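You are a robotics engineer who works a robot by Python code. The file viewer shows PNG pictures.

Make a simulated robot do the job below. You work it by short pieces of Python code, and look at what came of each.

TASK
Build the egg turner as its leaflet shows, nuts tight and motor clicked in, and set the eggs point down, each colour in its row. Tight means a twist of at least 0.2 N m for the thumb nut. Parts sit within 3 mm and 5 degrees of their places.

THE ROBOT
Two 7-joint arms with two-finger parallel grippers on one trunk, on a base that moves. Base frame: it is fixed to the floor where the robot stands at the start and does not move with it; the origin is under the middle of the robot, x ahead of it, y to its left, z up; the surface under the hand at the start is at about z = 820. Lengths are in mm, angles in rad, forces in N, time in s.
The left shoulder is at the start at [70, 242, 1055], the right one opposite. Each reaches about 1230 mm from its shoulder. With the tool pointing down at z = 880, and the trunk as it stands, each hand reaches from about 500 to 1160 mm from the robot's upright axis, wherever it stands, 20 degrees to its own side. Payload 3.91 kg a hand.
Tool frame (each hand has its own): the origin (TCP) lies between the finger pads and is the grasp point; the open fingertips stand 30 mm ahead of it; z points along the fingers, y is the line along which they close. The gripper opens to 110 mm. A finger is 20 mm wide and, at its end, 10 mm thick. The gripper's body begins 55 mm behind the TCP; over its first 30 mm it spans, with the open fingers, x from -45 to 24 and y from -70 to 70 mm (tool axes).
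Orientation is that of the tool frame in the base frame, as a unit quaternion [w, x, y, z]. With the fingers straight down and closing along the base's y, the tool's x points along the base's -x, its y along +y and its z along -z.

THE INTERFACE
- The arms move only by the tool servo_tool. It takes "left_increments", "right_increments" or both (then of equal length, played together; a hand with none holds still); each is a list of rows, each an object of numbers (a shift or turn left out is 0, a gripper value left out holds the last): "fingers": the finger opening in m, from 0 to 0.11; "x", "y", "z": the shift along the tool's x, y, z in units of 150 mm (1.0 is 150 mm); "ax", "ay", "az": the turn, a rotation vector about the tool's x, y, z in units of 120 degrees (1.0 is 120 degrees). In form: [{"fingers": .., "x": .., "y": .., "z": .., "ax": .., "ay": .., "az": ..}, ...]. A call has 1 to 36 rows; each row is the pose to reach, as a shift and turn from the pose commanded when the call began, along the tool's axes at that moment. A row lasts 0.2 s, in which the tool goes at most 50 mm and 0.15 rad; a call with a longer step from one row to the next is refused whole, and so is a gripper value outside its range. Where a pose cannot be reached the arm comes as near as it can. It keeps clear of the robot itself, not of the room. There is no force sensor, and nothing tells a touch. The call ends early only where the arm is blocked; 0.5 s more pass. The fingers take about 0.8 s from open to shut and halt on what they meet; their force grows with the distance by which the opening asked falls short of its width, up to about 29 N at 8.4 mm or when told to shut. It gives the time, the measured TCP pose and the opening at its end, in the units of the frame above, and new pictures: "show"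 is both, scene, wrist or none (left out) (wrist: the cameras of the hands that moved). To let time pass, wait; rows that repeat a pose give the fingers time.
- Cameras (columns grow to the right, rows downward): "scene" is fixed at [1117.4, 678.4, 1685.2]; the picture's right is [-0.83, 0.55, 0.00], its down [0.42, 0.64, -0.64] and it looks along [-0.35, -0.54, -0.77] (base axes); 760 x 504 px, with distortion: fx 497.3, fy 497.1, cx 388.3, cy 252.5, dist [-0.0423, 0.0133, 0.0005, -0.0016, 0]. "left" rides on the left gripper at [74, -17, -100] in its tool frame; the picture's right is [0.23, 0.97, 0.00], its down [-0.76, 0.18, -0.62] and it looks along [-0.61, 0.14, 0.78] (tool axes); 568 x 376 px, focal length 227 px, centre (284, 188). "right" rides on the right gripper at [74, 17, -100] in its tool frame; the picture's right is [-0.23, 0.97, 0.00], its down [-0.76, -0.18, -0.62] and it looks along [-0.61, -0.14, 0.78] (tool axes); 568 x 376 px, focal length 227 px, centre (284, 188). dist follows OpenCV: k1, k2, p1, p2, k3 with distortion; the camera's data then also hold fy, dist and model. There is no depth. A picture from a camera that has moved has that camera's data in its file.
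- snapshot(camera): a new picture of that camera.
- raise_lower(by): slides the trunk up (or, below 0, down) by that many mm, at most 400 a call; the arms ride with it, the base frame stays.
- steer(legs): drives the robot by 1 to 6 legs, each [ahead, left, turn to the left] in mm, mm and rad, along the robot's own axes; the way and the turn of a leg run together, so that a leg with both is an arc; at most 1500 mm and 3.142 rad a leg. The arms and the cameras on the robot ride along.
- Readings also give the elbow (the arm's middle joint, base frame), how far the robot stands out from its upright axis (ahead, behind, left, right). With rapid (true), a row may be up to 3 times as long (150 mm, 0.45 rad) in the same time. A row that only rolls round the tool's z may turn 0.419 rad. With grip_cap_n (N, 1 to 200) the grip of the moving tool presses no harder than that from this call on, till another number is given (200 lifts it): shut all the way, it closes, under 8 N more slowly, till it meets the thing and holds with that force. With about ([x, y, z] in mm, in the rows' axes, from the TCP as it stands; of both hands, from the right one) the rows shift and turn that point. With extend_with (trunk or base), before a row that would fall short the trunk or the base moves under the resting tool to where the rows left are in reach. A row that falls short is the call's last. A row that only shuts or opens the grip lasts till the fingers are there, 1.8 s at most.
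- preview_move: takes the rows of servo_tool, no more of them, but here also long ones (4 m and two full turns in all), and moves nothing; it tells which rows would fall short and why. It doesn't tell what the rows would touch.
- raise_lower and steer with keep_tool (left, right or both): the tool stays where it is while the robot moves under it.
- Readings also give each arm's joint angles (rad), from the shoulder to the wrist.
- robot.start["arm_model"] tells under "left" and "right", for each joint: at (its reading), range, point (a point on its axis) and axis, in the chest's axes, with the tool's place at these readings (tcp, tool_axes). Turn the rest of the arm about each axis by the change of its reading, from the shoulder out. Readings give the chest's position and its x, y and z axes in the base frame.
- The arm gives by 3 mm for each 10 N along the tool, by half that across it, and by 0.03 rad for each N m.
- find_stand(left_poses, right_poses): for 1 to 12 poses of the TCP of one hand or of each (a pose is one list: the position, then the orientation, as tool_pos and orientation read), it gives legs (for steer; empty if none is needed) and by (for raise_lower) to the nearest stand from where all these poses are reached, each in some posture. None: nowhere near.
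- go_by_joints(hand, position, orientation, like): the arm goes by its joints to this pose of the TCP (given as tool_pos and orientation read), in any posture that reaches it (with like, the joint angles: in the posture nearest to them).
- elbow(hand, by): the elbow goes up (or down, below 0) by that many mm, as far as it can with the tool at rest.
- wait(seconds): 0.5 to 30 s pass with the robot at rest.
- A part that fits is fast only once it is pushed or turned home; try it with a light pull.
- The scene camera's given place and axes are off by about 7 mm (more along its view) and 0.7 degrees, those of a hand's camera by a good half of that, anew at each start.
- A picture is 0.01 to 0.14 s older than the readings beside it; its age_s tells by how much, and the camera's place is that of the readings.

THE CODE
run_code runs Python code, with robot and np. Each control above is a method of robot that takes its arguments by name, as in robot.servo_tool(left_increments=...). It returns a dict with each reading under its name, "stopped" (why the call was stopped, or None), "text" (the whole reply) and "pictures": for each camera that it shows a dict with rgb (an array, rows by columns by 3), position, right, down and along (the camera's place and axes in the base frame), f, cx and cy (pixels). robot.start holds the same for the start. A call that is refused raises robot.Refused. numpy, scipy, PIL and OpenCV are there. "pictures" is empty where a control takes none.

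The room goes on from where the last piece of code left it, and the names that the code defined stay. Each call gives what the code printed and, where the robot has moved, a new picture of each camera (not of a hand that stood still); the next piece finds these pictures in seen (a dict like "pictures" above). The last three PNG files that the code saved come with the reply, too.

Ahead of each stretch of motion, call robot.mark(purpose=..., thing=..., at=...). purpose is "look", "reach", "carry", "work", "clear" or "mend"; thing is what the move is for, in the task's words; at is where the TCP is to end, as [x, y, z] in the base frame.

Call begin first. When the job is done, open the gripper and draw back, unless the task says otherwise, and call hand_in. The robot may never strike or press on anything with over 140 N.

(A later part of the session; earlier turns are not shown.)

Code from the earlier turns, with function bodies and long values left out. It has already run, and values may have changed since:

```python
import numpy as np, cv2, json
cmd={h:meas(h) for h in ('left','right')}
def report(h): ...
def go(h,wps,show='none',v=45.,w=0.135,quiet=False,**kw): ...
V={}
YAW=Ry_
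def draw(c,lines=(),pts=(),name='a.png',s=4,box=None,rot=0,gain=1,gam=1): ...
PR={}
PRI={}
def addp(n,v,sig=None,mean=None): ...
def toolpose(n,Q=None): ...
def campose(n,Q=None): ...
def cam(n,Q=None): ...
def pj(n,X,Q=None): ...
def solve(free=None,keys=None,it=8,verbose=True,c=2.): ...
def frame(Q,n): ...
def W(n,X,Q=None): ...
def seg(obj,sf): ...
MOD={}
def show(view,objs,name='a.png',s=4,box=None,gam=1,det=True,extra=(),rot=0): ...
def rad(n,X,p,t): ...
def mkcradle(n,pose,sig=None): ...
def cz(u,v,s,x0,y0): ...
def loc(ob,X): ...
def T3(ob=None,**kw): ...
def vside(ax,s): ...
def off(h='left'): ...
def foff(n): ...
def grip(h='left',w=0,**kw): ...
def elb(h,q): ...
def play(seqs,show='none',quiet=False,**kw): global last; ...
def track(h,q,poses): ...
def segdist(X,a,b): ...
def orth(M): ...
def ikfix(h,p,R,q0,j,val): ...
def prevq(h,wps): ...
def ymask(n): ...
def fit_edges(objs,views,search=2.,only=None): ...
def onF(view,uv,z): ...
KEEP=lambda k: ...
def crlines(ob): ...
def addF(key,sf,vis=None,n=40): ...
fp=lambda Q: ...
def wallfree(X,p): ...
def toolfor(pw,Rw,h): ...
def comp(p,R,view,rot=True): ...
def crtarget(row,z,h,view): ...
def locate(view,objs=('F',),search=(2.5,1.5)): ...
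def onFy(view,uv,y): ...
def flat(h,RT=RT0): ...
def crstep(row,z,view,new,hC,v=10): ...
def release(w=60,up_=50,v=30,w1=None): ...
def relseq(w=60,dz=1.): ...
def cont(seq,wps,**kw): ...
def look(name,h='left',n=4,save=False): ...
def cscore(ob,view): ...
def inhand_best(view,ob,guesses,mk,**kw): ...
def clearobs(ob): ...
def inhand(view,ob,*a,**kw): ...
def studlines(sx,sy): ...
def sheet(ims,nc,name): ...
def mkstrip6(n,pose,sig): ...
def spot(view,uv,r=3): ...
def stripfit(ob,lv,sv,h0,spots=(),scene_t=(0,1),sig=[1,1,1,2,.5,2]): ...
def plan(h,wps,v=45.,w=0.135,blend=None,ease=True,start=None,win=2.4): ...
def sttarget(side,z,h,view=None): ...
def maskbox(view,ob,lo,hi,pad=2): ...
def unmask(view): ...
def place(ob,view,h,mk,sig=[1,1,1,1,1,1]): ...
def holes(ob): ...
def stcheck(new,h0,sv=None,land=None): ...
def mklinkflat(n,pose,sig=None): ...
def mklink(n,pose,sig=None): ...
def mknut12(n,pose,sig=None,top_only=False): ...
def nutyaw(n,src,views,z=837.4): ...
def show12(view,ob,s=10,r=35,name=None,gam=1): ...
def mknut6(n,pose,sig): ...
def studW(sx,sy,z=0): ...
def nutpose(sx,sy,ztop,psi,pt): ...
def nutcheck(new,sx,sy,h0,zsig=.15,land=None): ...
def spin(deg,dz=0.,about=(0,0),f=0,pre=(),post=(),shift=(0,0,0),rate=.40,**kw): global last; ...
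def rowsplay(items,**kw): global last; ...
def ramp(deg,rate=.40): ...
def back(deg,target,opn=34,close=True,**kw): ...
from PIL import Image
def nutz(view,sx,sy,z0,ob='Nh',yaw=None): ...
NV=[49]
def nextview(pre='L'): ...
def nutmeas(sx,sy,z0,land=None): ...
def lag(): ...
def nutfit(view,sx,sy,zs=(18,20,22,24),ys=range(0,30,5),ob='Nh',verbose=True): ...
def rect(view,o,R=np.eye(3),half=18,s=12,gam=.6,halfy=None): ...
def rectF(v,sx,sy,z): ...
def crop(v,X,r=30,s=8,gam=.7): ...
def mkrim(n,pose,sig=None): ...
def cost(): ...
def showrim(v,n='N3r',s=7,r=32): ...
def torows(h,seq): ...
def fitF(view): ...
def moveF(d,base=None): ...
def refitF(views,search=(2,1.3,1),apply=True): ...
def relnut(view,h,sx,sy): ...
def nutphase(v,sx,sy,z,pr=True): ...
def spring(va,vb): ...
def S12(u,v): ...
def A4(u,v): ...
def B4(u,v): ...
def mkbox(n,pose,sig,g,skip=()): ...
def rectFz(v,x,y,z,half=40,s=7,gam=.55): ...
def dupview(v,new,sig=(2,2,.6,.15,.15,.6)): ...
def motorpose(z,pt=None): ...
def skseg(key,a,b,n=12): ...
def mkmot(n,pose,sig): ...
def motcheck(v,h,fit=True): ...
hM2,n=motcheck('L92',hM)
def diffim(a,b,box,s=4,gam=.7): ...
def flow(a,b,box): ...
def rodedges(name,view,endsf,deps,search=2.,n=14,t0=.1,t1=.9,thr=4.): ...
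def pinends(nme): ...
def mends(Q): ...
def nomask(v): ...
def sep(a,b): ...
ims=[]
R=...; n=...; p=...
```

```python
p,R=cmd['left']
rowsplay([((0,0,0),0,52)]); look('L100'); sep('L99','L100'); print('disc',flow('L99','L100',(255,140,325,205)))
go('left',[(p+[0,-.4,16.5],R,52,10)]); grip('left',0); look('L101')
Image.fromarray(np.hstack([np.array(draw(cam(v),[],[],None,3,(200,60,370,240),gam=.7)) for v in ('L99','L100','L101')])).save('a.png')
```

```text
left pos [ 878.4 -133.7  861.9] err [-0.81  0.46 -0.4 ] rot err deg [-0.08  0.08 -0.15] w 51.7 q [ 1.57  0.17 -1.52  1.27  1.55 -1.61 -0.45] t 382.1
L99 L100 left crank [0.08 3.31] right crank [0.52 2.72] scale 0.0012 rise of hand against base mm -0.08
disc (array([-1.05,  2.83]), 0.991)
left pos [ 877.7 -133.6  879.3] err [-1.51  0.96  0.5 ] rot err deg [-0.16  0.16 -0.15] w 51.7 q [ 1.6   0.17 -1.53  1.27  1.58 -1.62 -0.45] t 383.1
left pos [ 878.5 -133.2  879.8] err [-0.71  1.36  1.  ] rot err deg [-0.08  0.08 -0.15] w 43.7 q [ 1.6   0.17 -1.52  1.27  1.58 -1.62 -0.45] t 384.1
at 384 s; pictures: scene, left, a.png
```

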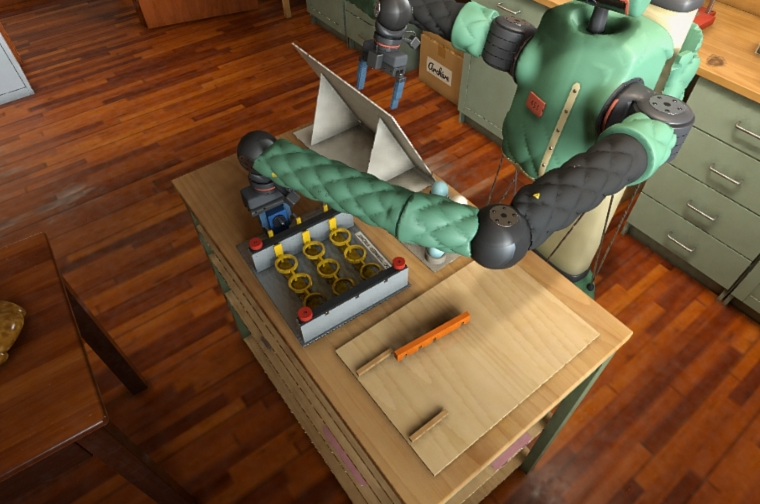

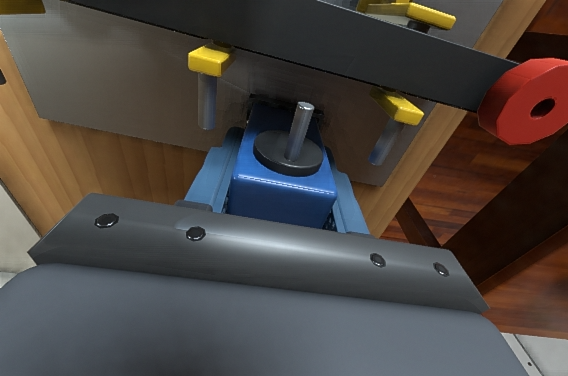

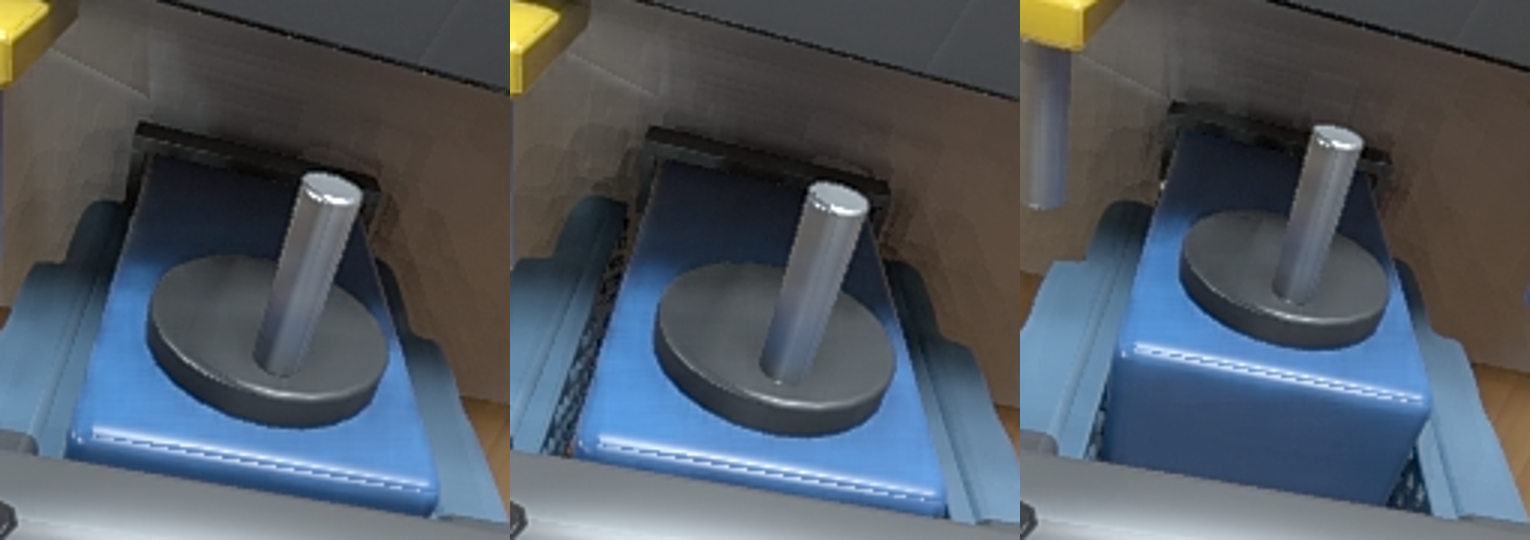

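```python
def sep2(a,b):
    f1=flow(a,b,(183,40,235,80))[0]; f2=flow(a,b,(375,88,428,128))[0]; d=np.array([401-209.,108-60.]); s=((f2-f1)@d)/(d@d)
    print(a,b,'left crank',f1,'right crank',f2,'rise of hand against base mm',round(-s*79,2),'disc',flow(a,b,(250,128,328,182)))
p,R=cmd['left']; zc=879.6
go('left',[(np.array([p[0],p[1],zc-13.5]),R,0,5)]); look('L102'); sep2('L101','L102')
```

```text
left pos [ 879.5 -134.1  878.7] err [ 0.29  0.46 12.6 ] rot err deg [-0.    0.16 -0.15] w 43.7 q [ 1.59  0.16 -1.52  1.25  1.57 -1.62 -0.46] t 385.2
L101 L102 left crank [-2.31 -2.16] right crank [ 1.36 -0.83] rise of hand against base mm -1.55 disc (array([-0.07, -0.02]), 0.995)
at 385 s; pictures: scene
```

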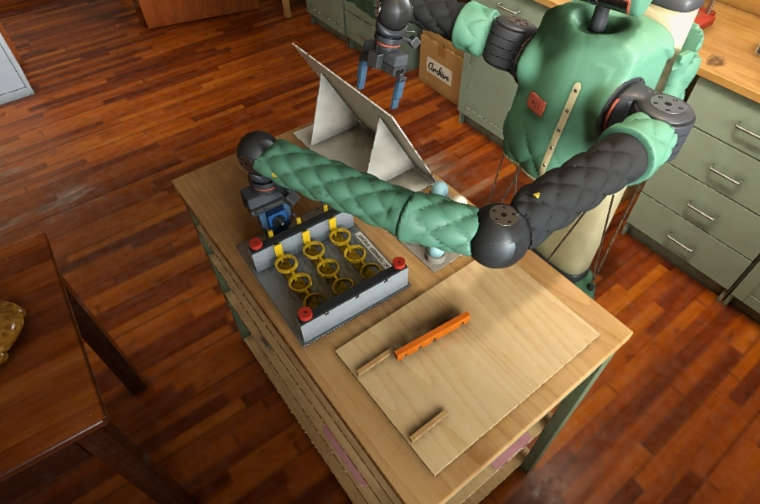

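```python
p,R=cmd['left']
go('left',[(np.array([p[0],p[1],881.5]),R,0,7)]); look('L103'); sep2('L102','L103')
for box in ((20,130,140,190),(480,180,560,240),(400,195,450,230)): print(box,flow('L102','L103',box))
```

```text
left pos [ 879.  -135.5  884.4] err [-0.21 -0.94  2.9 ] rot err deg [ 0.08  0.24 -0.15] w 43.7 q [ 1.6   0.17 -1.52  1.26  1.57 -1.63 -0.45] t 386.6
L102 L103 left crank [ 3.76 -3.08] right crank [-6.15 -5.27] rise of hand against base mm 4.05 disc (array([ 0.04, -0.09]), 0.984)
(20, 130, 140, 190) (array([ 4.94, -2.86]), 0.995)
(480, 180, 560, 240) (array([-1.3 , -0.62]), 0.989)
(400, 195, 450, 230) (array([-1.82, -2.6 ]), 0.964)
at 387 s; pictures: scene, left
```

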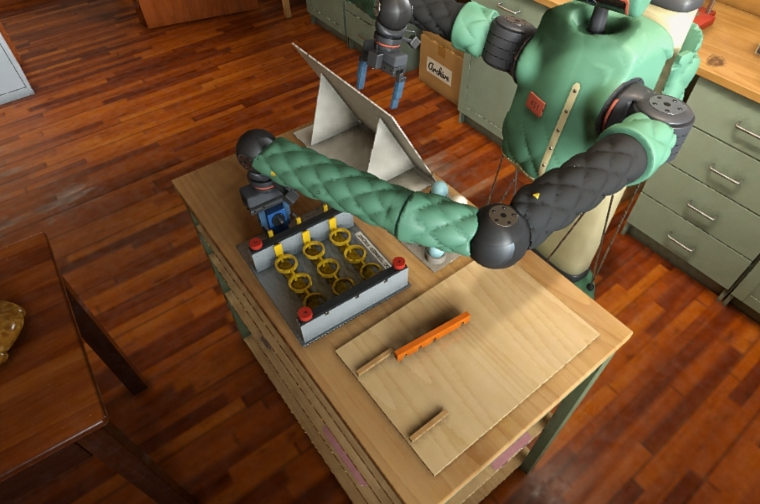

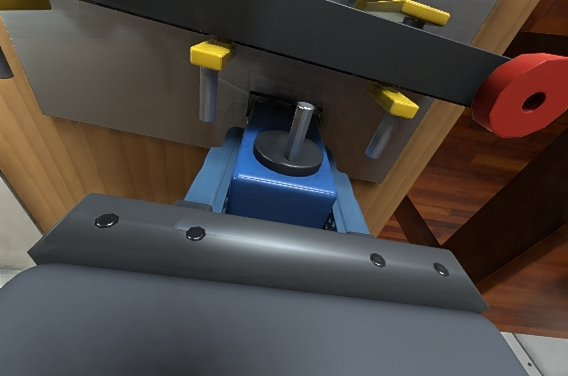

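```python
def pinpose(v,z0):
    """hand pose from crank pins + plate, then the motor pin's height"""
    PRI['d'+v]=(np.zeros(6),np.array([1.5,1.5,1.5,.2,.2,.25]))
    p,R=toolpose(v); mkmot('Mh',[*W('F',[35,-176,z0-77.4])[0],PR['F'][3],0,0],[1]*6); maskbox(v,'Mh',(-22,-20,0),(22,20,88),1); maskbox(v,'Mh',(-4,20,70),(5,50,82),1)
    for s_ in (3,1.8,1.2):
        fit_edges(['F','SK'],[v],s_)
        for nme in ('PA','PB'): rodedges(nme,v,pinends(nme),[nme,'F'],s_)
        solve(free=['d'+v],keys=lambda k:k[0]=='e' and k[2]==v and k[1][0] in('PA','PB','F','SK'),verbose=False)
    unmask(v); nomask(v); clearobs('PM'); PR['PM'][:]=[35,z0]; PRI['PM']=(PR['PM'].copy(),np.array([2,5.]))
    for s_ in (4,2,1.2): rodedges('PM',v,mends,['PM','F'],s_,t0=.0,t1=.7); solve(free=['PM'],keys=lambda k:k[0]=='e' and k[1][0]=='PM',verbose=False)
    p,R=toolpose(v); pt=R.T@(mends(PR)[1]-p); unmask(v)
    print(v,'fix',PR['d'+v],'tcp F',loc('F',p),'pin',PR['PM'],'in tool',pt); return loc('F',p)[2],pt[2]
for v,z0 in (('L93',16),('L94',16),('L99',16),('L100',16),('L101',16.5),('L102',15),('L103',19)): pinpose(v,z0)
```

```text
L93 fix [ 0.01 -0.82 -0.22  0.14  0.12  0.03] tcp F [  34.94 -176.56  -18.98] pin [34.94 16.32] in tool [ 28.48  -0.03 -35.37]
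L94 fix [ 0.55 -1.08  0.49  0.1   0.04  0.12] tcp F [  34.98 -176.6   -18.99] pin [34.95 16.42] in tool [ 28.6   -0.04 -35.41]
L99 fix [ 1.12  0.57 -0.14 -0.04 -0.1   0.27] tcp F [  35.41 -176.36  -18.75] pin [35.26 16.56] in tool [ 28.24  -0.07 -35.4 ]
L100 fix [0.68 0.02 0.58 0.09 0.08 0.11] tcp F [  35.02 -176.02  -19.46] pin [34.94 16.58] in tool [ 28.01  -0.21 -36.04]
L101 fix [ 0.17  0.01 -0.05  0.    0.06  0.15] tcp F [  34.56 -175.93   -2.35] pin [34.46 17.05] in tool [ 27.91  -0.12 -19.43]
L102 fix [ 0.57 -0.31  0.26  0.01 -0.03  0.23] tcp F [  35.05 -176.69   -3.44] pin [34.73 16.89] in tool [ 28.72  -0.3  -20.29]
L103 fix [ 0.46  0.71 -0.63  0.09  0.    0.28] tcp F [  35.21 -176.92    1.4 ] pin [34.97 21.52] in tool [ 28.98  -0.25 -20.03]
at 387 s; pictures: none, as the robot has not moved
```

```python
p,R=cmd['left']
hH=(np.array([.7,-.1,55.8]),hM2[1])
go('left',[(p+[0,.5,17],R,0,8)]); go('left',[(p+[0,.9,7.5],R,0,5)])
look('L104'); z,_=pinpose('L104',27)
print('foot rel socket',loc('F',toolpose('L104')[0]+toolpose('L104')[1]@hH[0])-[35,-176,-60.7])
```

```text
left pos [ 878.6 -134.9  898.8] err [-0.61 -0.84  0.3 ] rot err deg [ 0.08  0.24 -0.15] w 43.7 q [ 1.61  0.17 -1.5   1.26  1.58 -1.65 -0.46] t 387.7
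left pos [ 880.9 -133.8  889.4] err [ 1.69 -0.14  0.4 ] rot err deg [ 0.08  0.24 -0.15] w 43.7 q [ 1.6   0.17 -1.51  1.26  1.58 -1.64 -0.46] t 389.0
L104 fix [-0.22 -0.27 -0.71  0.04  0.01  0.22] tcp F [  35.85 -175.96    6.95] pin [35.77 26.34] in tool [ 27.99  -0.12 -19.36]
foot rel socket [ 0.52  0.8  11.85]
at 389 s; pictures: scene, left
```

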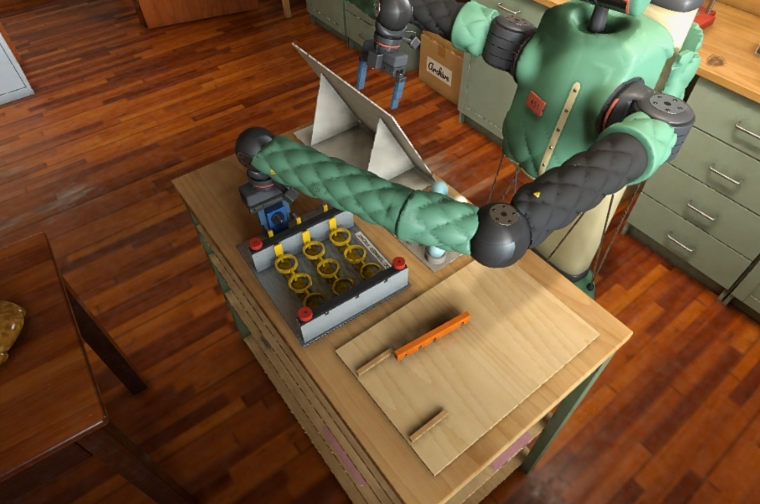

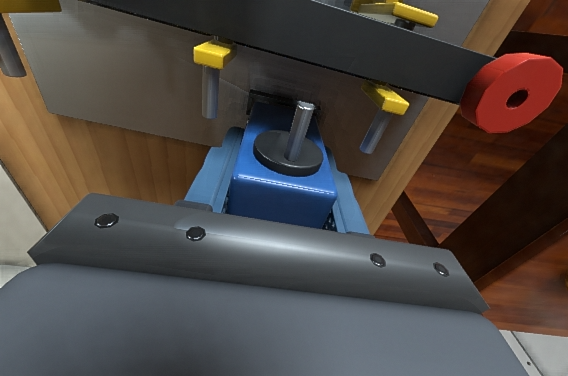

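```python
p,R=cmd['left']
go('left',[(p+[-.6,-.2,-2],R,0,3),(np.array([p[0]-.6,p[1]-.2,876.5]),R,0,4)]); look('L105'); z,_=pinpose('L105',16.5); sep2('L102','L105')
if z<-2:
    p,R=cmd['left']; go('left',[(np.array([p[0],p[1],858.5]),R,0,5)]); look('L106'); sep2('L105','L106'); pinpose('L106',16)
```

```text
left pos [ 878.3 -133.3  879.4] err [-0.31  0.56  2.9 ] rot err deg [-0.08  0.08 -0.15] w 43.7 q [ 1.59  0.17 -1.52  1.26  1.57 -1.63 -0.45] t 390.3
L105 fix [ 0.62 -0.83  0.4   0.04  0.06  0.17] tcp F [  34.84 -176.09   -2.63] pin [34.57 17.65] in tool [ 28.09  -0.29 -20.28]
L102 L105 left crank [1.21 1.99] right crank [-1.62  0.83] rise of hand against base mm 1.21 disc (array([ 0.02, -0.01]), 0.997)
left pos [ 880.2 -134.1  877.9] err [ 1.59 -0.24 19.4 ] rot err deg [-0.08  0.08 -0.15] w 43.7 q [ 1.58  0.16 -1.52  1.25  1.56 -1.62 -0.46] t 391.7
L105 L106 left crank [-1.25 -1.64] right crank [ 1.68 -0.77] rise of hand against base mm -1.22 disc (array([ 0.02, -0.05]), 0.996)
L106 fix [ 0.19 -0.2   0.51  0.08 -0.03  0.15] tcp F [  35.   -176.63   -3.54] pin [34.86 16.12] in tool [ 28.64  -0.12 -19.65]
at 392 s; pictures: scene, left
```

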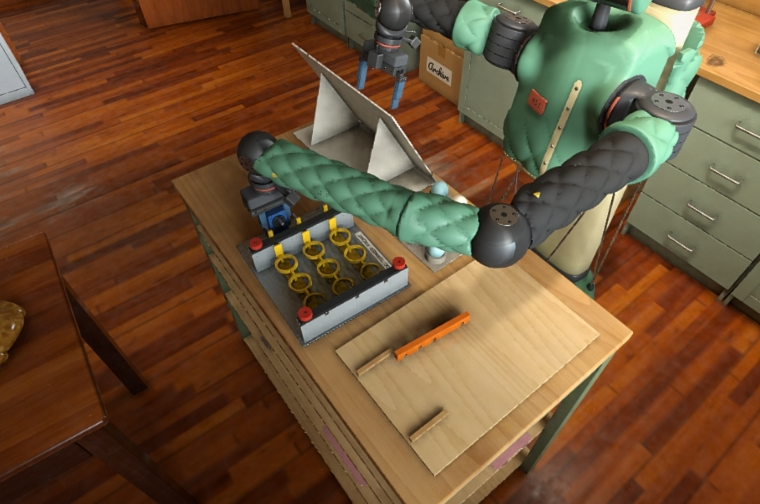

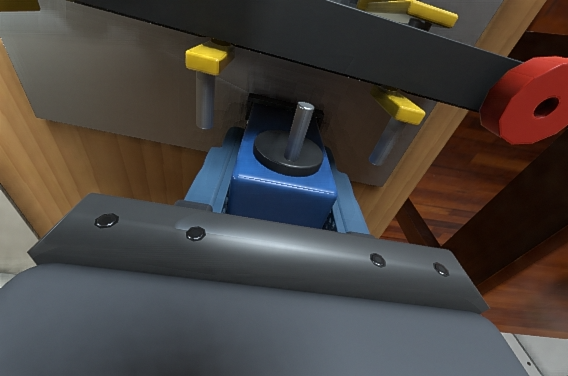

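```python
p,R=cmd['left']; NV[0]=107
for zc in (877.0,878.6,880.0):
    go('left',[(np.array([p[0],p[1],zc]),R,0,5)]); v=nextview(); look(v); sep2('L106',v); print('   table',flow('L106',v,(5,120,40,200))[0],flow('L106',v,(400,195,450,230))[0],'true z',V[v]['T'][0][2])
    f1=flow('L106',v,(183,40,235,80))[0]; f2=flow('L106',v,(375,88,428,128))[0]
    if (f2-f1)[0]<-1.2: break
```

```text
left pos [ 880.3 -134.1  877.9] err [ 1.69 -0.24  0.9 ] rot err deg [-0.08  0.08 -0.15] w 43.7 q [ 1.58  0.17 -1.52  1.26  1.56 -1.62 -0.45] t 393.1
L106 L107 left crank [-0.24 -0.17] right crank [-0.12 -0.15] rise of hand against base mm -0.05 disc (array([-0.12,  0.03]), 0.996)
   table [-0.79 -1.11] [ 0.05 -0.07] true z 877.6621633614059
left pos [ 880.3 -134.1  877.9] err [ 1.69 -0.24 -0.7 ] rot err deg [-0.08  0.08 -0.15] w 43.7 q [ 1.58  0.17 -1.51  1.27  1.56 -1.62 -0.45] t 393.5
L106 L108 left crank [-0.17 -0.15] right crank [-0.1  -0.11] rise of hand against base mm -0.03 disc (array([-0.1 ,  0.05]), 0.996)
   table [-0.2  -0.32] [0.07 0.06] true z 877.663979541278
left pos [ 880.3 -134.1  877.9] err [ 1.69 -0.24 -2.1 ] rot err deg [-0.08  0.08 -0.15] w 43.7 q [ 1.58  0.17 -1.51  1.27  1.56 -1.62 -0.45] t 393.9
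L106 L109 left crank [-0.21 -0.15] right crank [-0.07 -0.15] rise of hand against base mm -0.05 disc (array([-0.08,  0.03]), 0.996)
   table [-0.75 -1.1 ] [ 0.06 -0.06] true z 877.6638319038643
at 394 s; pictures: scene
```

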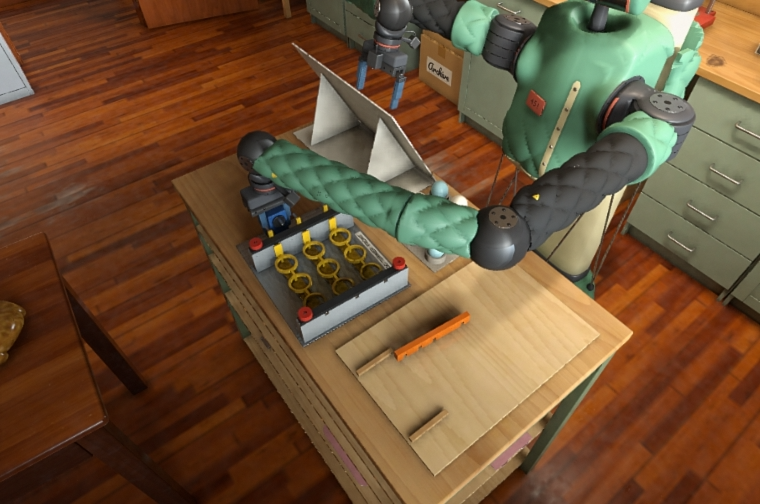

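```python
go('left',[(np.array([p[0],p[1],881.3]),R,0,5)]); v=nextview(); look(v); sep2('L106',v); print('   table',flow('L106',v,(5,120,40,200))[0],flow('L106',v,(400,195,450,230))[0],'true z',V[v]['T'][0][2])
```

```text
left pos [ 880.3 -134.1  877.9] err [ 1.69 -0.24 -3.4 ] rot err deg [-0.08  0.08 -0.15] w 43.7 q [ 1.58  0.17 -1.51  1.27  1.56 -1.62 -0.45] t 394.2
L106 L110 left crank [-0.19 -0.14] right crank [-0.07 -0.12] rise of hand against base mm -0.05 disc (array([-0.08,  0.03]), 0.996)
   table [-0.65 -0.88] [ 0.07 -0.08] true z 877.6638319038643
at 394 s; pictures: scene
```

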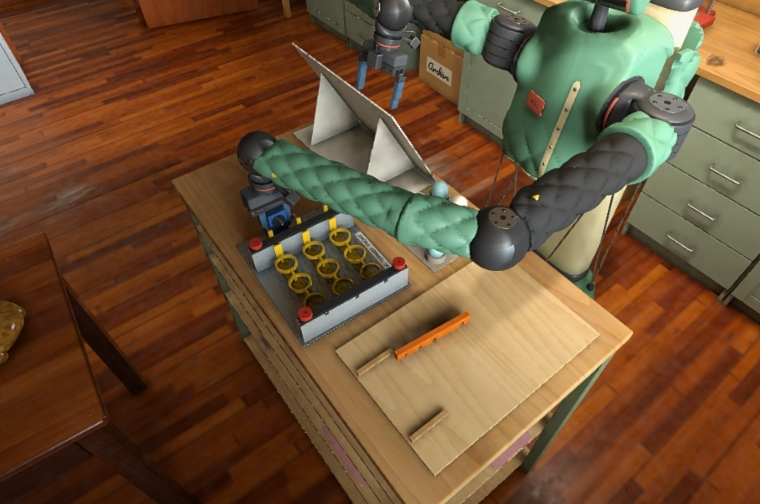

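```python
last=robot.wait(seconds=0.6); report('left'); v=nextview(); look(v); sep2('L106',v)
f1=flow('L106',v,(183,40,235,80))[0]; f2=flow('L106',v,(375,88,428,128))[0]
if (f2-f1)[0]>-.8:
    robot.mark(purpose='clear',thing='motor',at=[float(p[0]),float(p[1]),950.])
    rowsplay([((0,0,0),0,56)]); v2=nextview(); look(v2); sep2(v,v2); pinpose(v2,15); print(v,v2)
```

```text
left pos [ 878.7 -134.1  883.1] err [ 0.09 -0.24  1.8 ] rot err deg [ 0.08  0.08 -0.31] w 43.7 q [ 1.59  0.17 -1.51  1.27  1.56 -1.63 -0.45] t 394.8
L106 L111 left crank [4.62 0.29] right crank [-4.52 -2.08] rise of hand against base mm 3.77 disc (array([-0.04,  0.03]), 0.989)
at 395 s; pictures: scene, left
```

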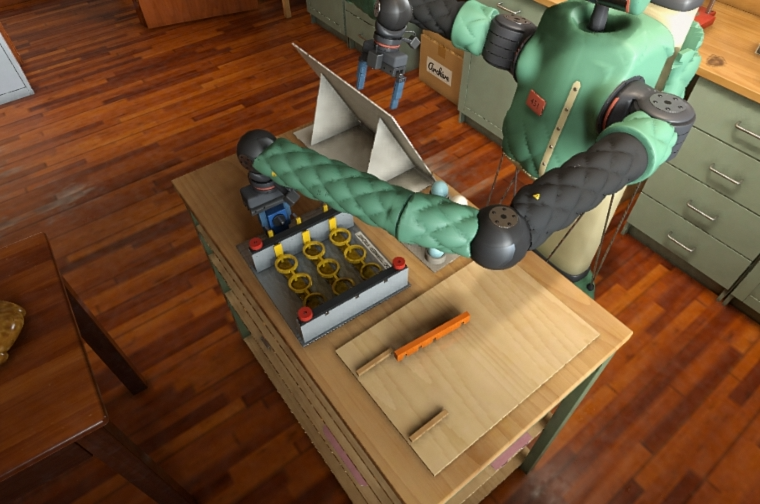

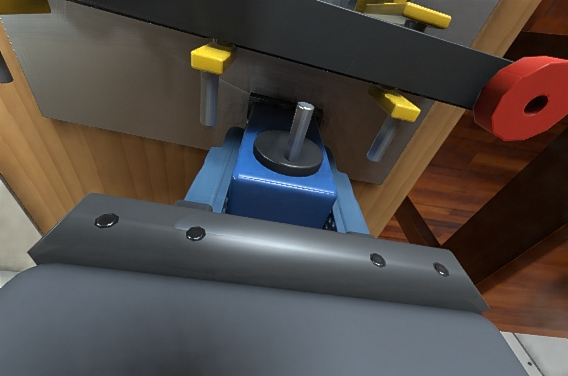

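```python
p,R=cmd['left']; NV[0]=112
go('left',[(p+[0,0,16],R,0,8)]); go('left',[(p+[0,0,7],R,0,5)])
v=nextview(); look(v); pinpose(v,26); t=loc('F',toolpose(v)[0]); d=np.array([34.9,-176.2])-t[:2]; print(d)
if np.abs(d).max()<1.3:
    p,R=cmd['left']; q=p+np.r_[.6*d,0]
    go('left',[(q+[0,0,-2],R,0,3),(np.array([q[0],q[1],877.5]),R,0,4)]); va=nextview(); look(va); z,_=pinpose(va,17.5); sep2('L106',va)
    if z<-1.5:
        go('left',[(np.array([q[0],q[1],864.]),R,0,5),]); last=robot.wait(seconds=.5); vb=nextview(); look(vb); sep2(va,vb); sep2('L106',vb); report('left')
```

```text
left pos [ 878.6 -133.6  897.9] err [-0.01  0.26  0.6 ] rot err deg [ 0.16  0.33 -0.15] w 43.7 q [ 1.62  0.17 -1.52  1.26  1.6  -1.64 -0.46] t 396.1
left pos [ 880.4 -134.9  887.8] err [ 1.79 -1.04 -0.5 ] rot err deg [ 0.16  0.33 -0.15] w 43.7 q [ 1.61  0.17 -1.52  1.26  1.59 -1.63 -0.46] t 397.0
L112 fix [0.33 0.24 0.5  0.07 0.03 0.19] tcp F [  35.55 -177.42    7.65] pin [35.53 27.19] in tool [ 29.49  -0.09 -19.44]
[-0.65  1.22]
left pos [ 879.2 -135.   878.4] err [ 0.97 -1.87  0.9 ] rot err deg [ 0.08  0.08 -0.15] w 43.7 q [ 1.6   0.17 -1.53  1.26  1.58 -1.62 -0.45] t 398.4
L113 fix [ 0.6   0.41 -0.05 -0.02 -0.02  0.24] tcp F [  35.1  -176.53   -3.48] pin [34.69 17.06] in tool [ 28.55  -0.34 -20.52]
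L106 L113 left crank [-0.19 -0.16] right crank [-0.11 -0.11] rise of hand against base mm -0.04 disc (array([-0.12,  0.03]), 0.996)
left pos [ 879.1 -135.   878.4] err [ 0.87 -1.87 14.4 ] rot err deg [-0.    0.16 -0.15] w 43.7 q [ 1.6   0.17 -1.52  1.26  1.58 -1.62 -0.46] t 399.5
L113 L114 left crank [0.12 0.17] right crank [0.05 0.1 ] rise of hand against base mm 0.03 disc (array([-0.01, -0.04]), 0.998)
L106 L114 left crank [-0.04  0.04] right crank [-0.03 -0.  ] rise of hand against base mm -0.0 disc (array([-0.07,  0.05]), 0.996)
left pos [ 879.1 -135.   878.4] err [ 0.87 -1.87 14.4 ] rot err deg [-0.    0.16 -0.15] w 43.7 q [ 1.6   0.17 -1.52  1.26  1.58 -1.62 -0.46] t 400.0
at 400 s; pictures: scene, left
```

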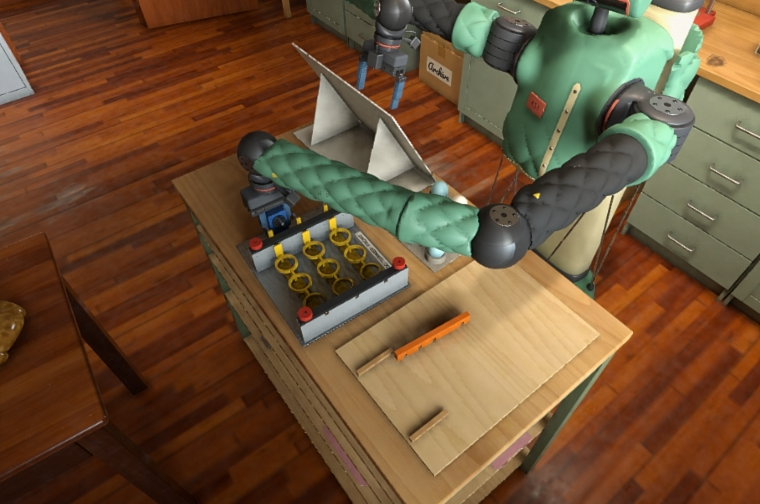

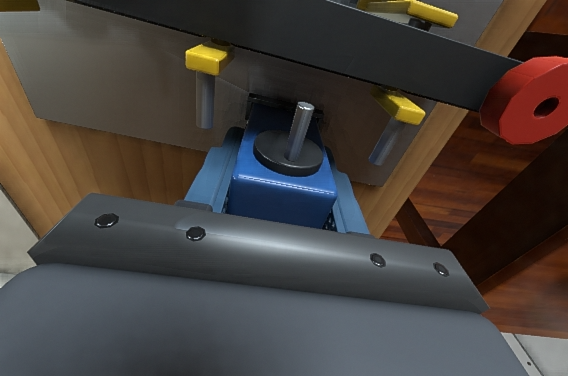

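```python
p,R=cmd['left']
go('left',[(np.array([p[0]+.3,p[1]-.8,877.]),R,0,5),(np.array([p[0]+.4,p[1]-1.,879.5]),R,0,2)]); last=robot.wait(seconds=.7); report('left')
v=nextview(); look(v); sep2('L114',v); print(v)
```

```text
left pos [ 879.1 -135.   878.4] err [ 0.47 -0.87 -1.1 ] rot err deg [-0.    0.16 -0.15] w 43.7 q [ 1.6   0.17 -1.52  1.26  1.57 -1.62 -0.45] t 401.7
left pos [ 879.1 -135.   878.4] err [ 0.47 -0.87 -1.1 ] rot err deg [-0.    0.16 -0.15] w 43.7 q [ 1.6   0.17 -1.52  1.27  1.57 -1.62 -0.45] t 402.4
L114 L115 left crank [-0.17 -0.13] right crank [-0.12 -0.08] rise of hand against base mm -0.02 disc (array([-0.04, -0.06]), 0.999)
L115
at 402 s; pictures: scene
```

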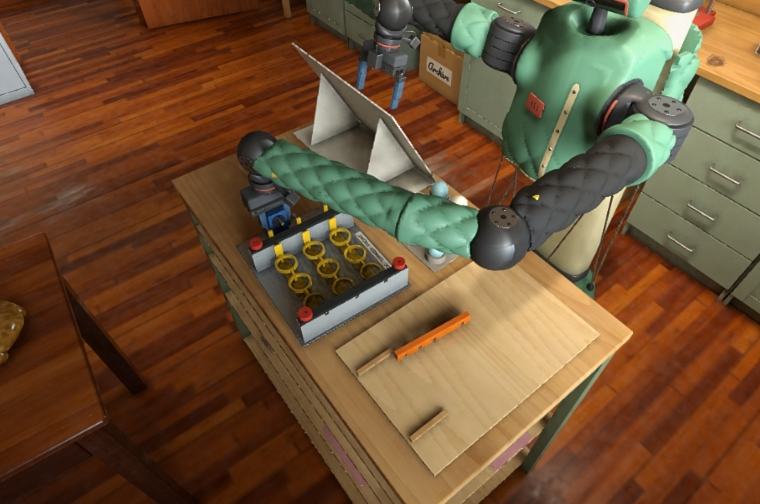

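```python
p,R=cmd['left']
robot.mark(purpose='clear',thing='motor',at=[float(p[0]),float(p[1]),950.])
rowsplay([((0,0,0),0,58)]); v2=nextview(); look(v2); sep2('L115',v2); pinpose(v2,16.4); pinpose('L115',16.4); print(v2)
print(PR['lk'],PR['K2'])
```

```text
left pos [ 878.9 -132.3  879.7] err [0.27 1.83 0.2 ] rot err deg [ 0.08  0.08 -0.15] w 58.0 q [ 1.6   0.17 -1.52  1.26  1.57 -1.63 -0.45] t 403.2
L115 L116 left crank [1.41 4.26] right crank [-4.29  2.44] rise of hand against base mm 2.38 disc (array([-0.99,  0.78]), 0.989)
L116 fix [ 0.38 -0.14  0.35 -0.03  0.01  0.18] tcp F [  35.09 -175.14   -2.06] pin [34.8  16.71] in tool [ 27.16  -0.27 -18.73]
L115 fix [ 0.68  0.28 -0.08  0.06 -0.07  0.23] tcp F [  35.1  -176.65   -3.49] pin [34.72 16.97] in tool [ 28.68  -0.31 -20.42]
L116
[85.89 24.51 11.31] [751.57 299.63 850.32  -1.98  -0.63   0.  ]
at 403 s; pictures: scene, left
```

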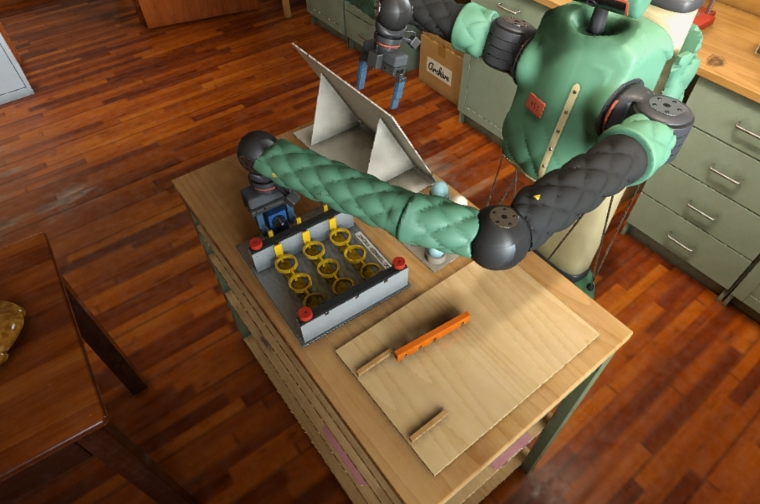

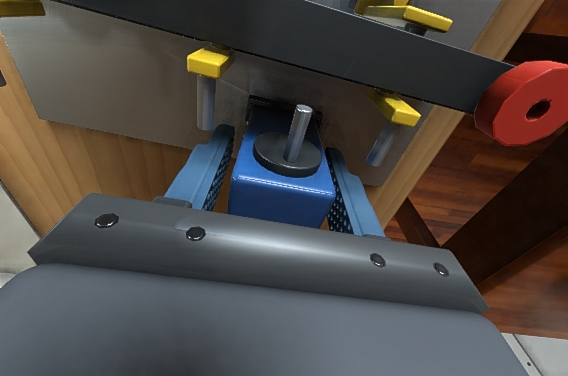

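```python
lc=PR['K2'][:3]; good=[]
for v in V:
    if v[0]=='L' and 'T' in V[v] and v[-1]!='f' and int(v[1:])>=25:
        p,Rc=campose(v); Y=(lc-p)@Rc; uv=pj(v,lc)[0]
        if Y[2]>0 and 0<uv[0]<568 and 5<uv[1]<200+(uv[0]-90)*.1: good.append((v,uv.round(),round(Y[2])))
print(good)
A=np.array(show('L66',['K2'],None,4,(0,20,200,220),gam=.7)); B=np.array(show('L67',['K2'],None,4,(355,100,505,300),gam=.7))
Image.fromarray(np.hstack([A,B])).save('a.png')
show('S80',['K2'],'b.png',10,(385,300,480,370))
v='L116'; c=cam(v)
L=[W('F',[[x-4,y,15],[x+4,y,15]]) for x in (0,70) for y in (-140,-145,-150)]+[W('F',[[31,y,16],[39,y,16]]) for y in (-125,-130,-135,-145,-150)]
draw(c,L,[],'c.png',5,(170,40,440,190),gam=.7)
```

```text
[('L25', array([378., 200.]), 211), ('L26', array([499., 154.]), 121), ('L27', array([482., 142.]), 131), ('L28', array([482., 142.]), 131), ('L32', array([297., 197.]), 165), ('L33', array([305., 219.]), 149), ('L34', array([306., 217.]), 151), ('L35', array([309., 190.]), 176), ('L36', array([106., 177.]), 226), ('L37', array([110., 179.]), 228), ('L38', array([101., 185.]), 218), ('L52', array([149., 193.]), 230), ('L61', array([150., 196.]), 231), ('L62', array([149., 195.]), 231), ('L63', array([148., 194.]), 230), ('L64', array([149., 196.]), 230), ('L65', array([71., 86.]), 164), ('L66', array([105., 148.]), 197), ('L67', array([502., 218.]), 153)]
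at 403 s; pictures: a.png, b.png, c.png
```

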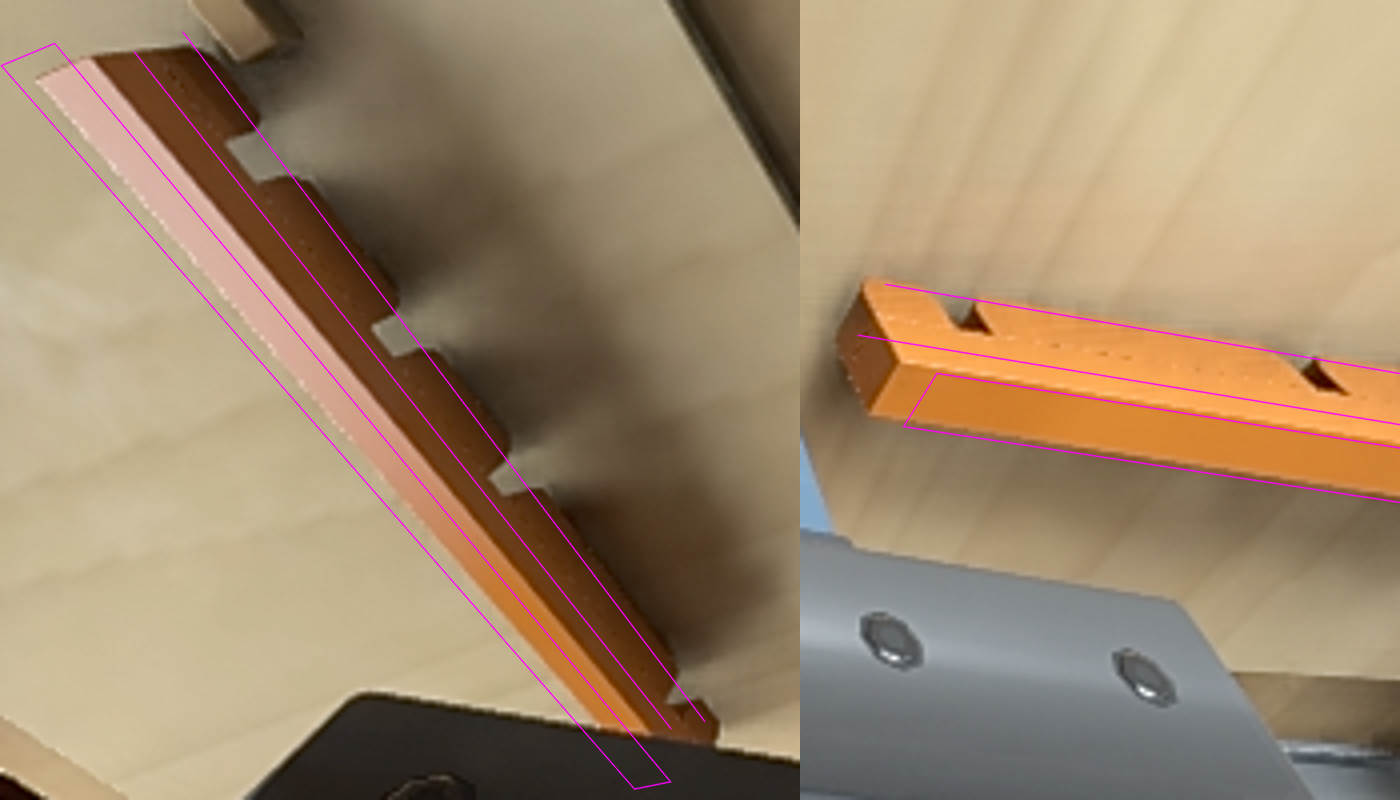

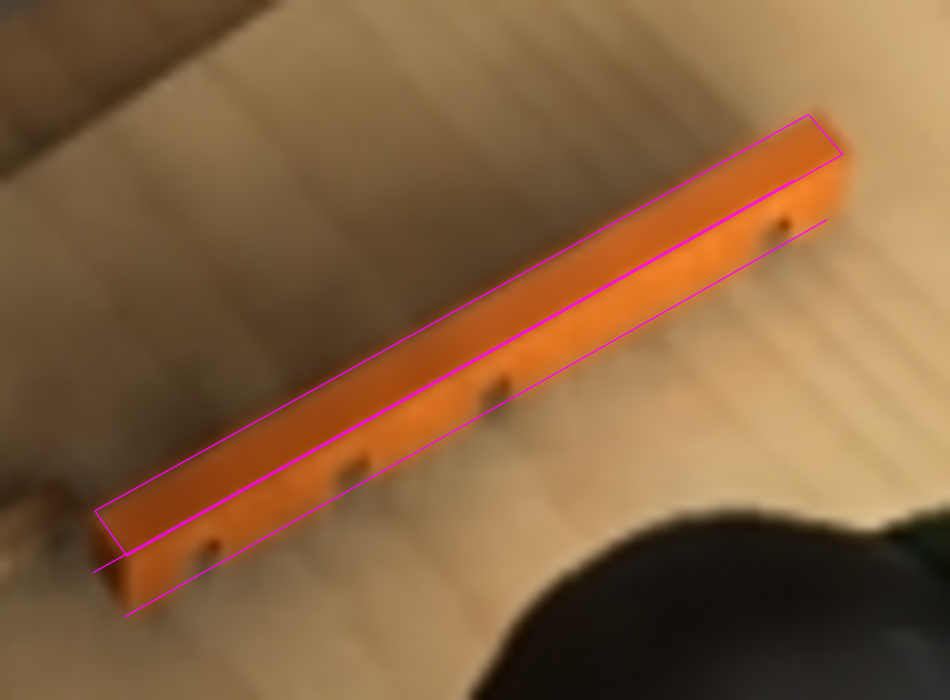

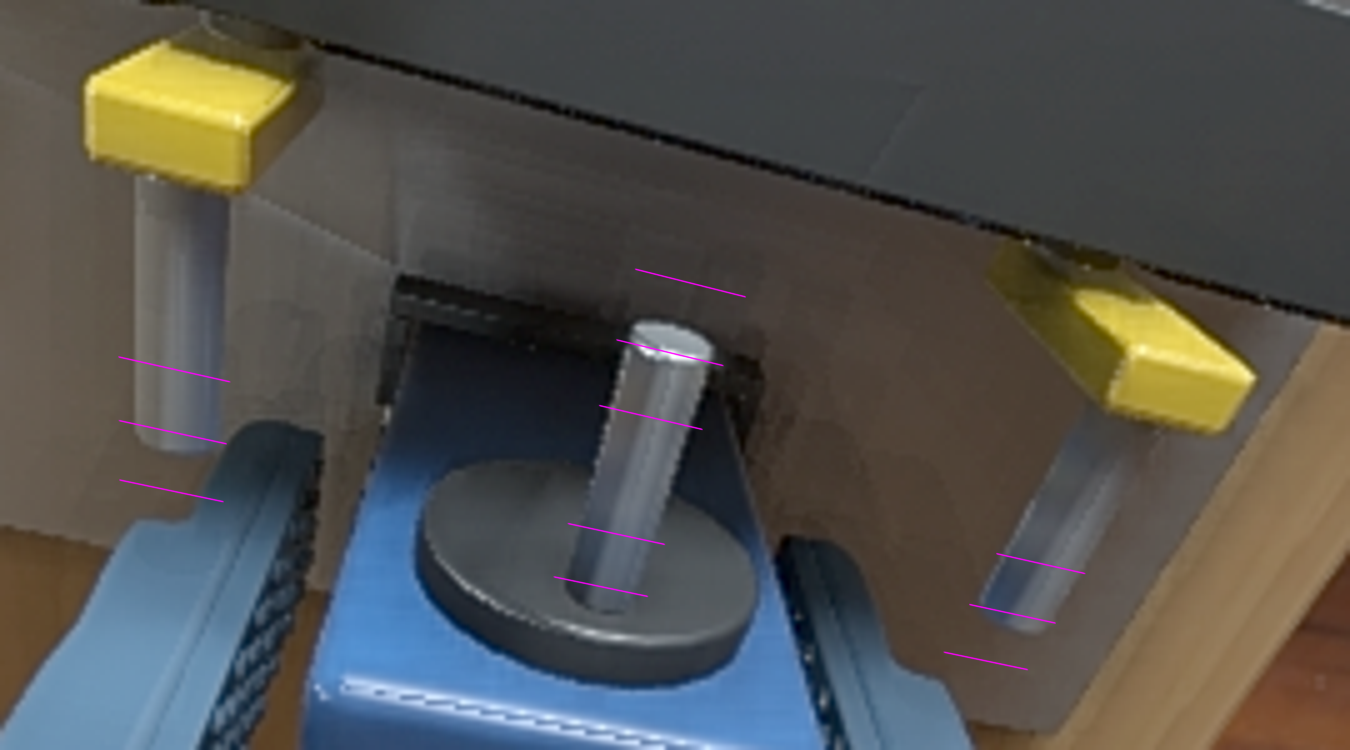

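```python
lv=['L52','L61','L63','L65','L66','L67','L90','S80','S67']
for v in lv[:5]: PR['d'+v][:]=0
clearobs('K2'); 
_mklink=mklink
def mklink(n,pose,sig=None):
    _mklink(n,pose,sig); D=[n,'lk','nt']
    sd=lambda s:(lambda X,p,t:((p-X)@frame(PR,n)[1][:,1])*s>8)
    for s in (-1,1):
        for c in (-70,0,35,70):
            MOD[n].append((('nt',s,c),seg(n,lambda Q,s=s,c=c:((c-Q['nt'][0],s*Q['lk'][2]/2,-Q['nt'][1]),(c+Q['nt'][0],s*Q['lk'][2]/2,-Q['nt'][1]))),np.linspace(.25,.75,3),D,sd(s)))
            for e in(-1,1): MOD[n].append((('ns',s,c,e),seg(n,lambda Q,s=s,c=c,e=e:((c+e*Q['nt'][0],s*Q['lk'][2]/2,-Q['nt'][1]),(c+e*Q['nt'][0],s*Q['lk'][2]/2,-Q['nt'][1]-7))),np.linspace(.2,.9,4),D,sd(s)))
        for e in(-1,1): MOD[n].append((('v',s,e),seg(n,lambda Q,s=s,e=e:((e*Q['lk'][0],s*Q['lk'][2]/2,0),(e*Q['lk'][0],s*Q['lk'][2]/2,-Q['lk'][1]))),np.linspace(.1,.8,8),D,sd(s)))
addp('nt',[3.7,12.],[.5,2]); addp('lk',[86,24,12],[1.5,2,1])
mklink('K2',[750,299.6,847,-2,0,0],[3,3,3,2,.5,.1])
for s_ in (6,4,2.5,1.5,1.2):
    fit_edges(['K2'],lv,s_); solve(free=['K2']+(['lk','nt']+['d'+v for v in lv[:7]] if s_<3 else []),keys=lambda k:k[0]=='e' and k[1][0] in('K2',) and k[2] in lv,verbose=s_<1.3)
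A=np.array(show('L66',['K2'],None,4,(0,20,200,220),gam=.7)); B=np.array(show('L67',['K2'],None,4,(355,100,505,300),gam=.7))
Image.fromarray(np.hstack([A,B])).save('a.png')
```

```text
lk [87.66 23.85 11.6 ] +- [0.07 0.09 0.06]
K2 [749.25 298.54 847.44  -1.97   0.5   -0.01] +- [0.16 0.11 0.21 0.06 0.16 0.06]
dL52 [ 0.32 -0.13  0.07 -0.02 -0.04 -0.07] +- [0.29 0.32 0.33 0.1  0.09 0.08]
dL61 [ 0.41 -0.13 -0.   -0.03 -0.11 -0.05] +- [0.29 0.33 0.33 0.1  0.09 0.09]
dL63 [ 0.52 -0.26 -0.02 -0.06 -0.1  -0.1 ] +- [0.29 0.32 0.33 0.1  0.09 0.08]
dL65 [-0.32 -0.06  0.07  0.01  0.09 -0.03] +- [0.28 0.26 0.3  0.09 0.09 0.07]
dL66 [-0.12 -0.4  -0.22 -0.1   0.05  0.04] +- [0.28 0.29 0.31 0.09 0.09 0.08]
dL67 [-0.13 -0.13  0.26 -0.01 -0.    0.01] +- [0.24 0.24 0.29 0.12 0.08 0.07]
dL90 [-0.12  0.2  -0.    0.    0.   -0.  ] +- [0.21 0.18 0.39 0.12 0.12 0.11]
nt [ 3.59 11.82] +- [0.05 0.1 ]
at 403 s; pictures: a.png
```

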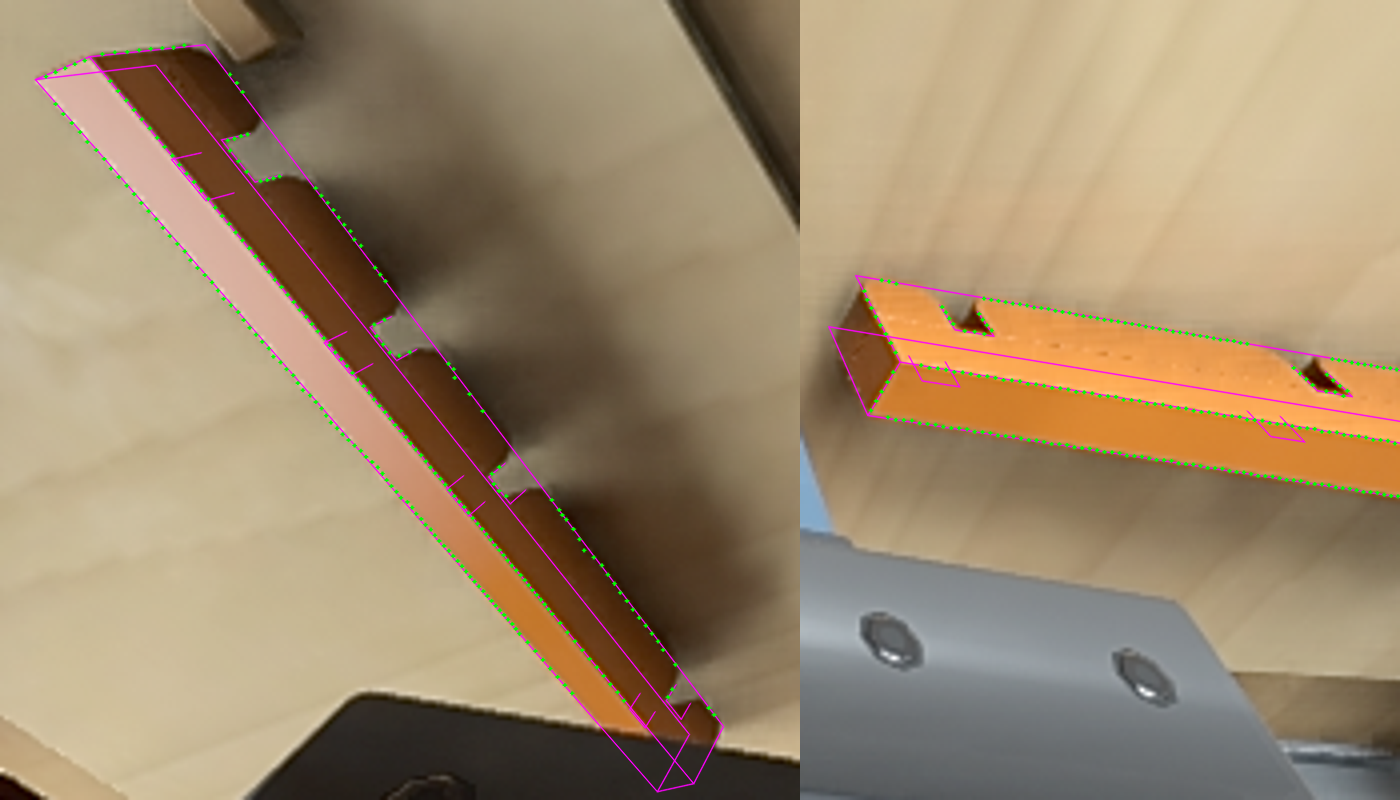

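```python
p,R=cmd['left']; g=W('K2',[-19,0,0])[0]+[0,0,14.3]; Rg=YAW(PR['K2'][3]-180)
wp=[(p+[0,0,62],R,58,30),(p+[-12,35,78],YAW(-98),50),([775,190,962],YAW(-160),36),(g+[0,-6,60],Rg,32),(g+[0,0,24],Rg,32,30),(g,Rg,32,12)]
t=prevq('left',wp); print(t); assert 'short' not in t
robot.mark(purpose='reach',thing='link',at=[float(v) for v in g])
go('left',wp); look('L117')
for s_ in (4,2.5,1.2): fit_edges(['K2'],['L117'],s_); solve(free=['dL117'],keys=lambda k:k[0]=='e' and k[2]=='L117',verbose=False)
pp,RR=toolpose('L117'); hK=(RR.T@(PR['K2'][:3]-pp),RR.T@frame(PR,'K2')[1]); print(hK[0],PR['dL117'])
look('S117','scene',8); refitF(['S117']); draw(cam('S117'),[],[],'a.png',6,(225,180,420,350))
```

```text
every row is in reach
left pos [729.4 299.6 862.1] err [-0.86  0.41  0.37] rot err deg [ 0.11 -0.12  0.02] w 31.6 q [ 1.52  1.   -1.45  1.93  1.56 -1.65 -2.24] t 407.9
[20.45 -1.07 14.84] [ 0.04 -0.81  0.36 -0.04  0.    0.06]
['S117'] shift [-1.12  1.04 -0.55] n 480 F [839.64  41.85 881.67   0.73]
at 408 s; pictures: scene, left, a.png
```

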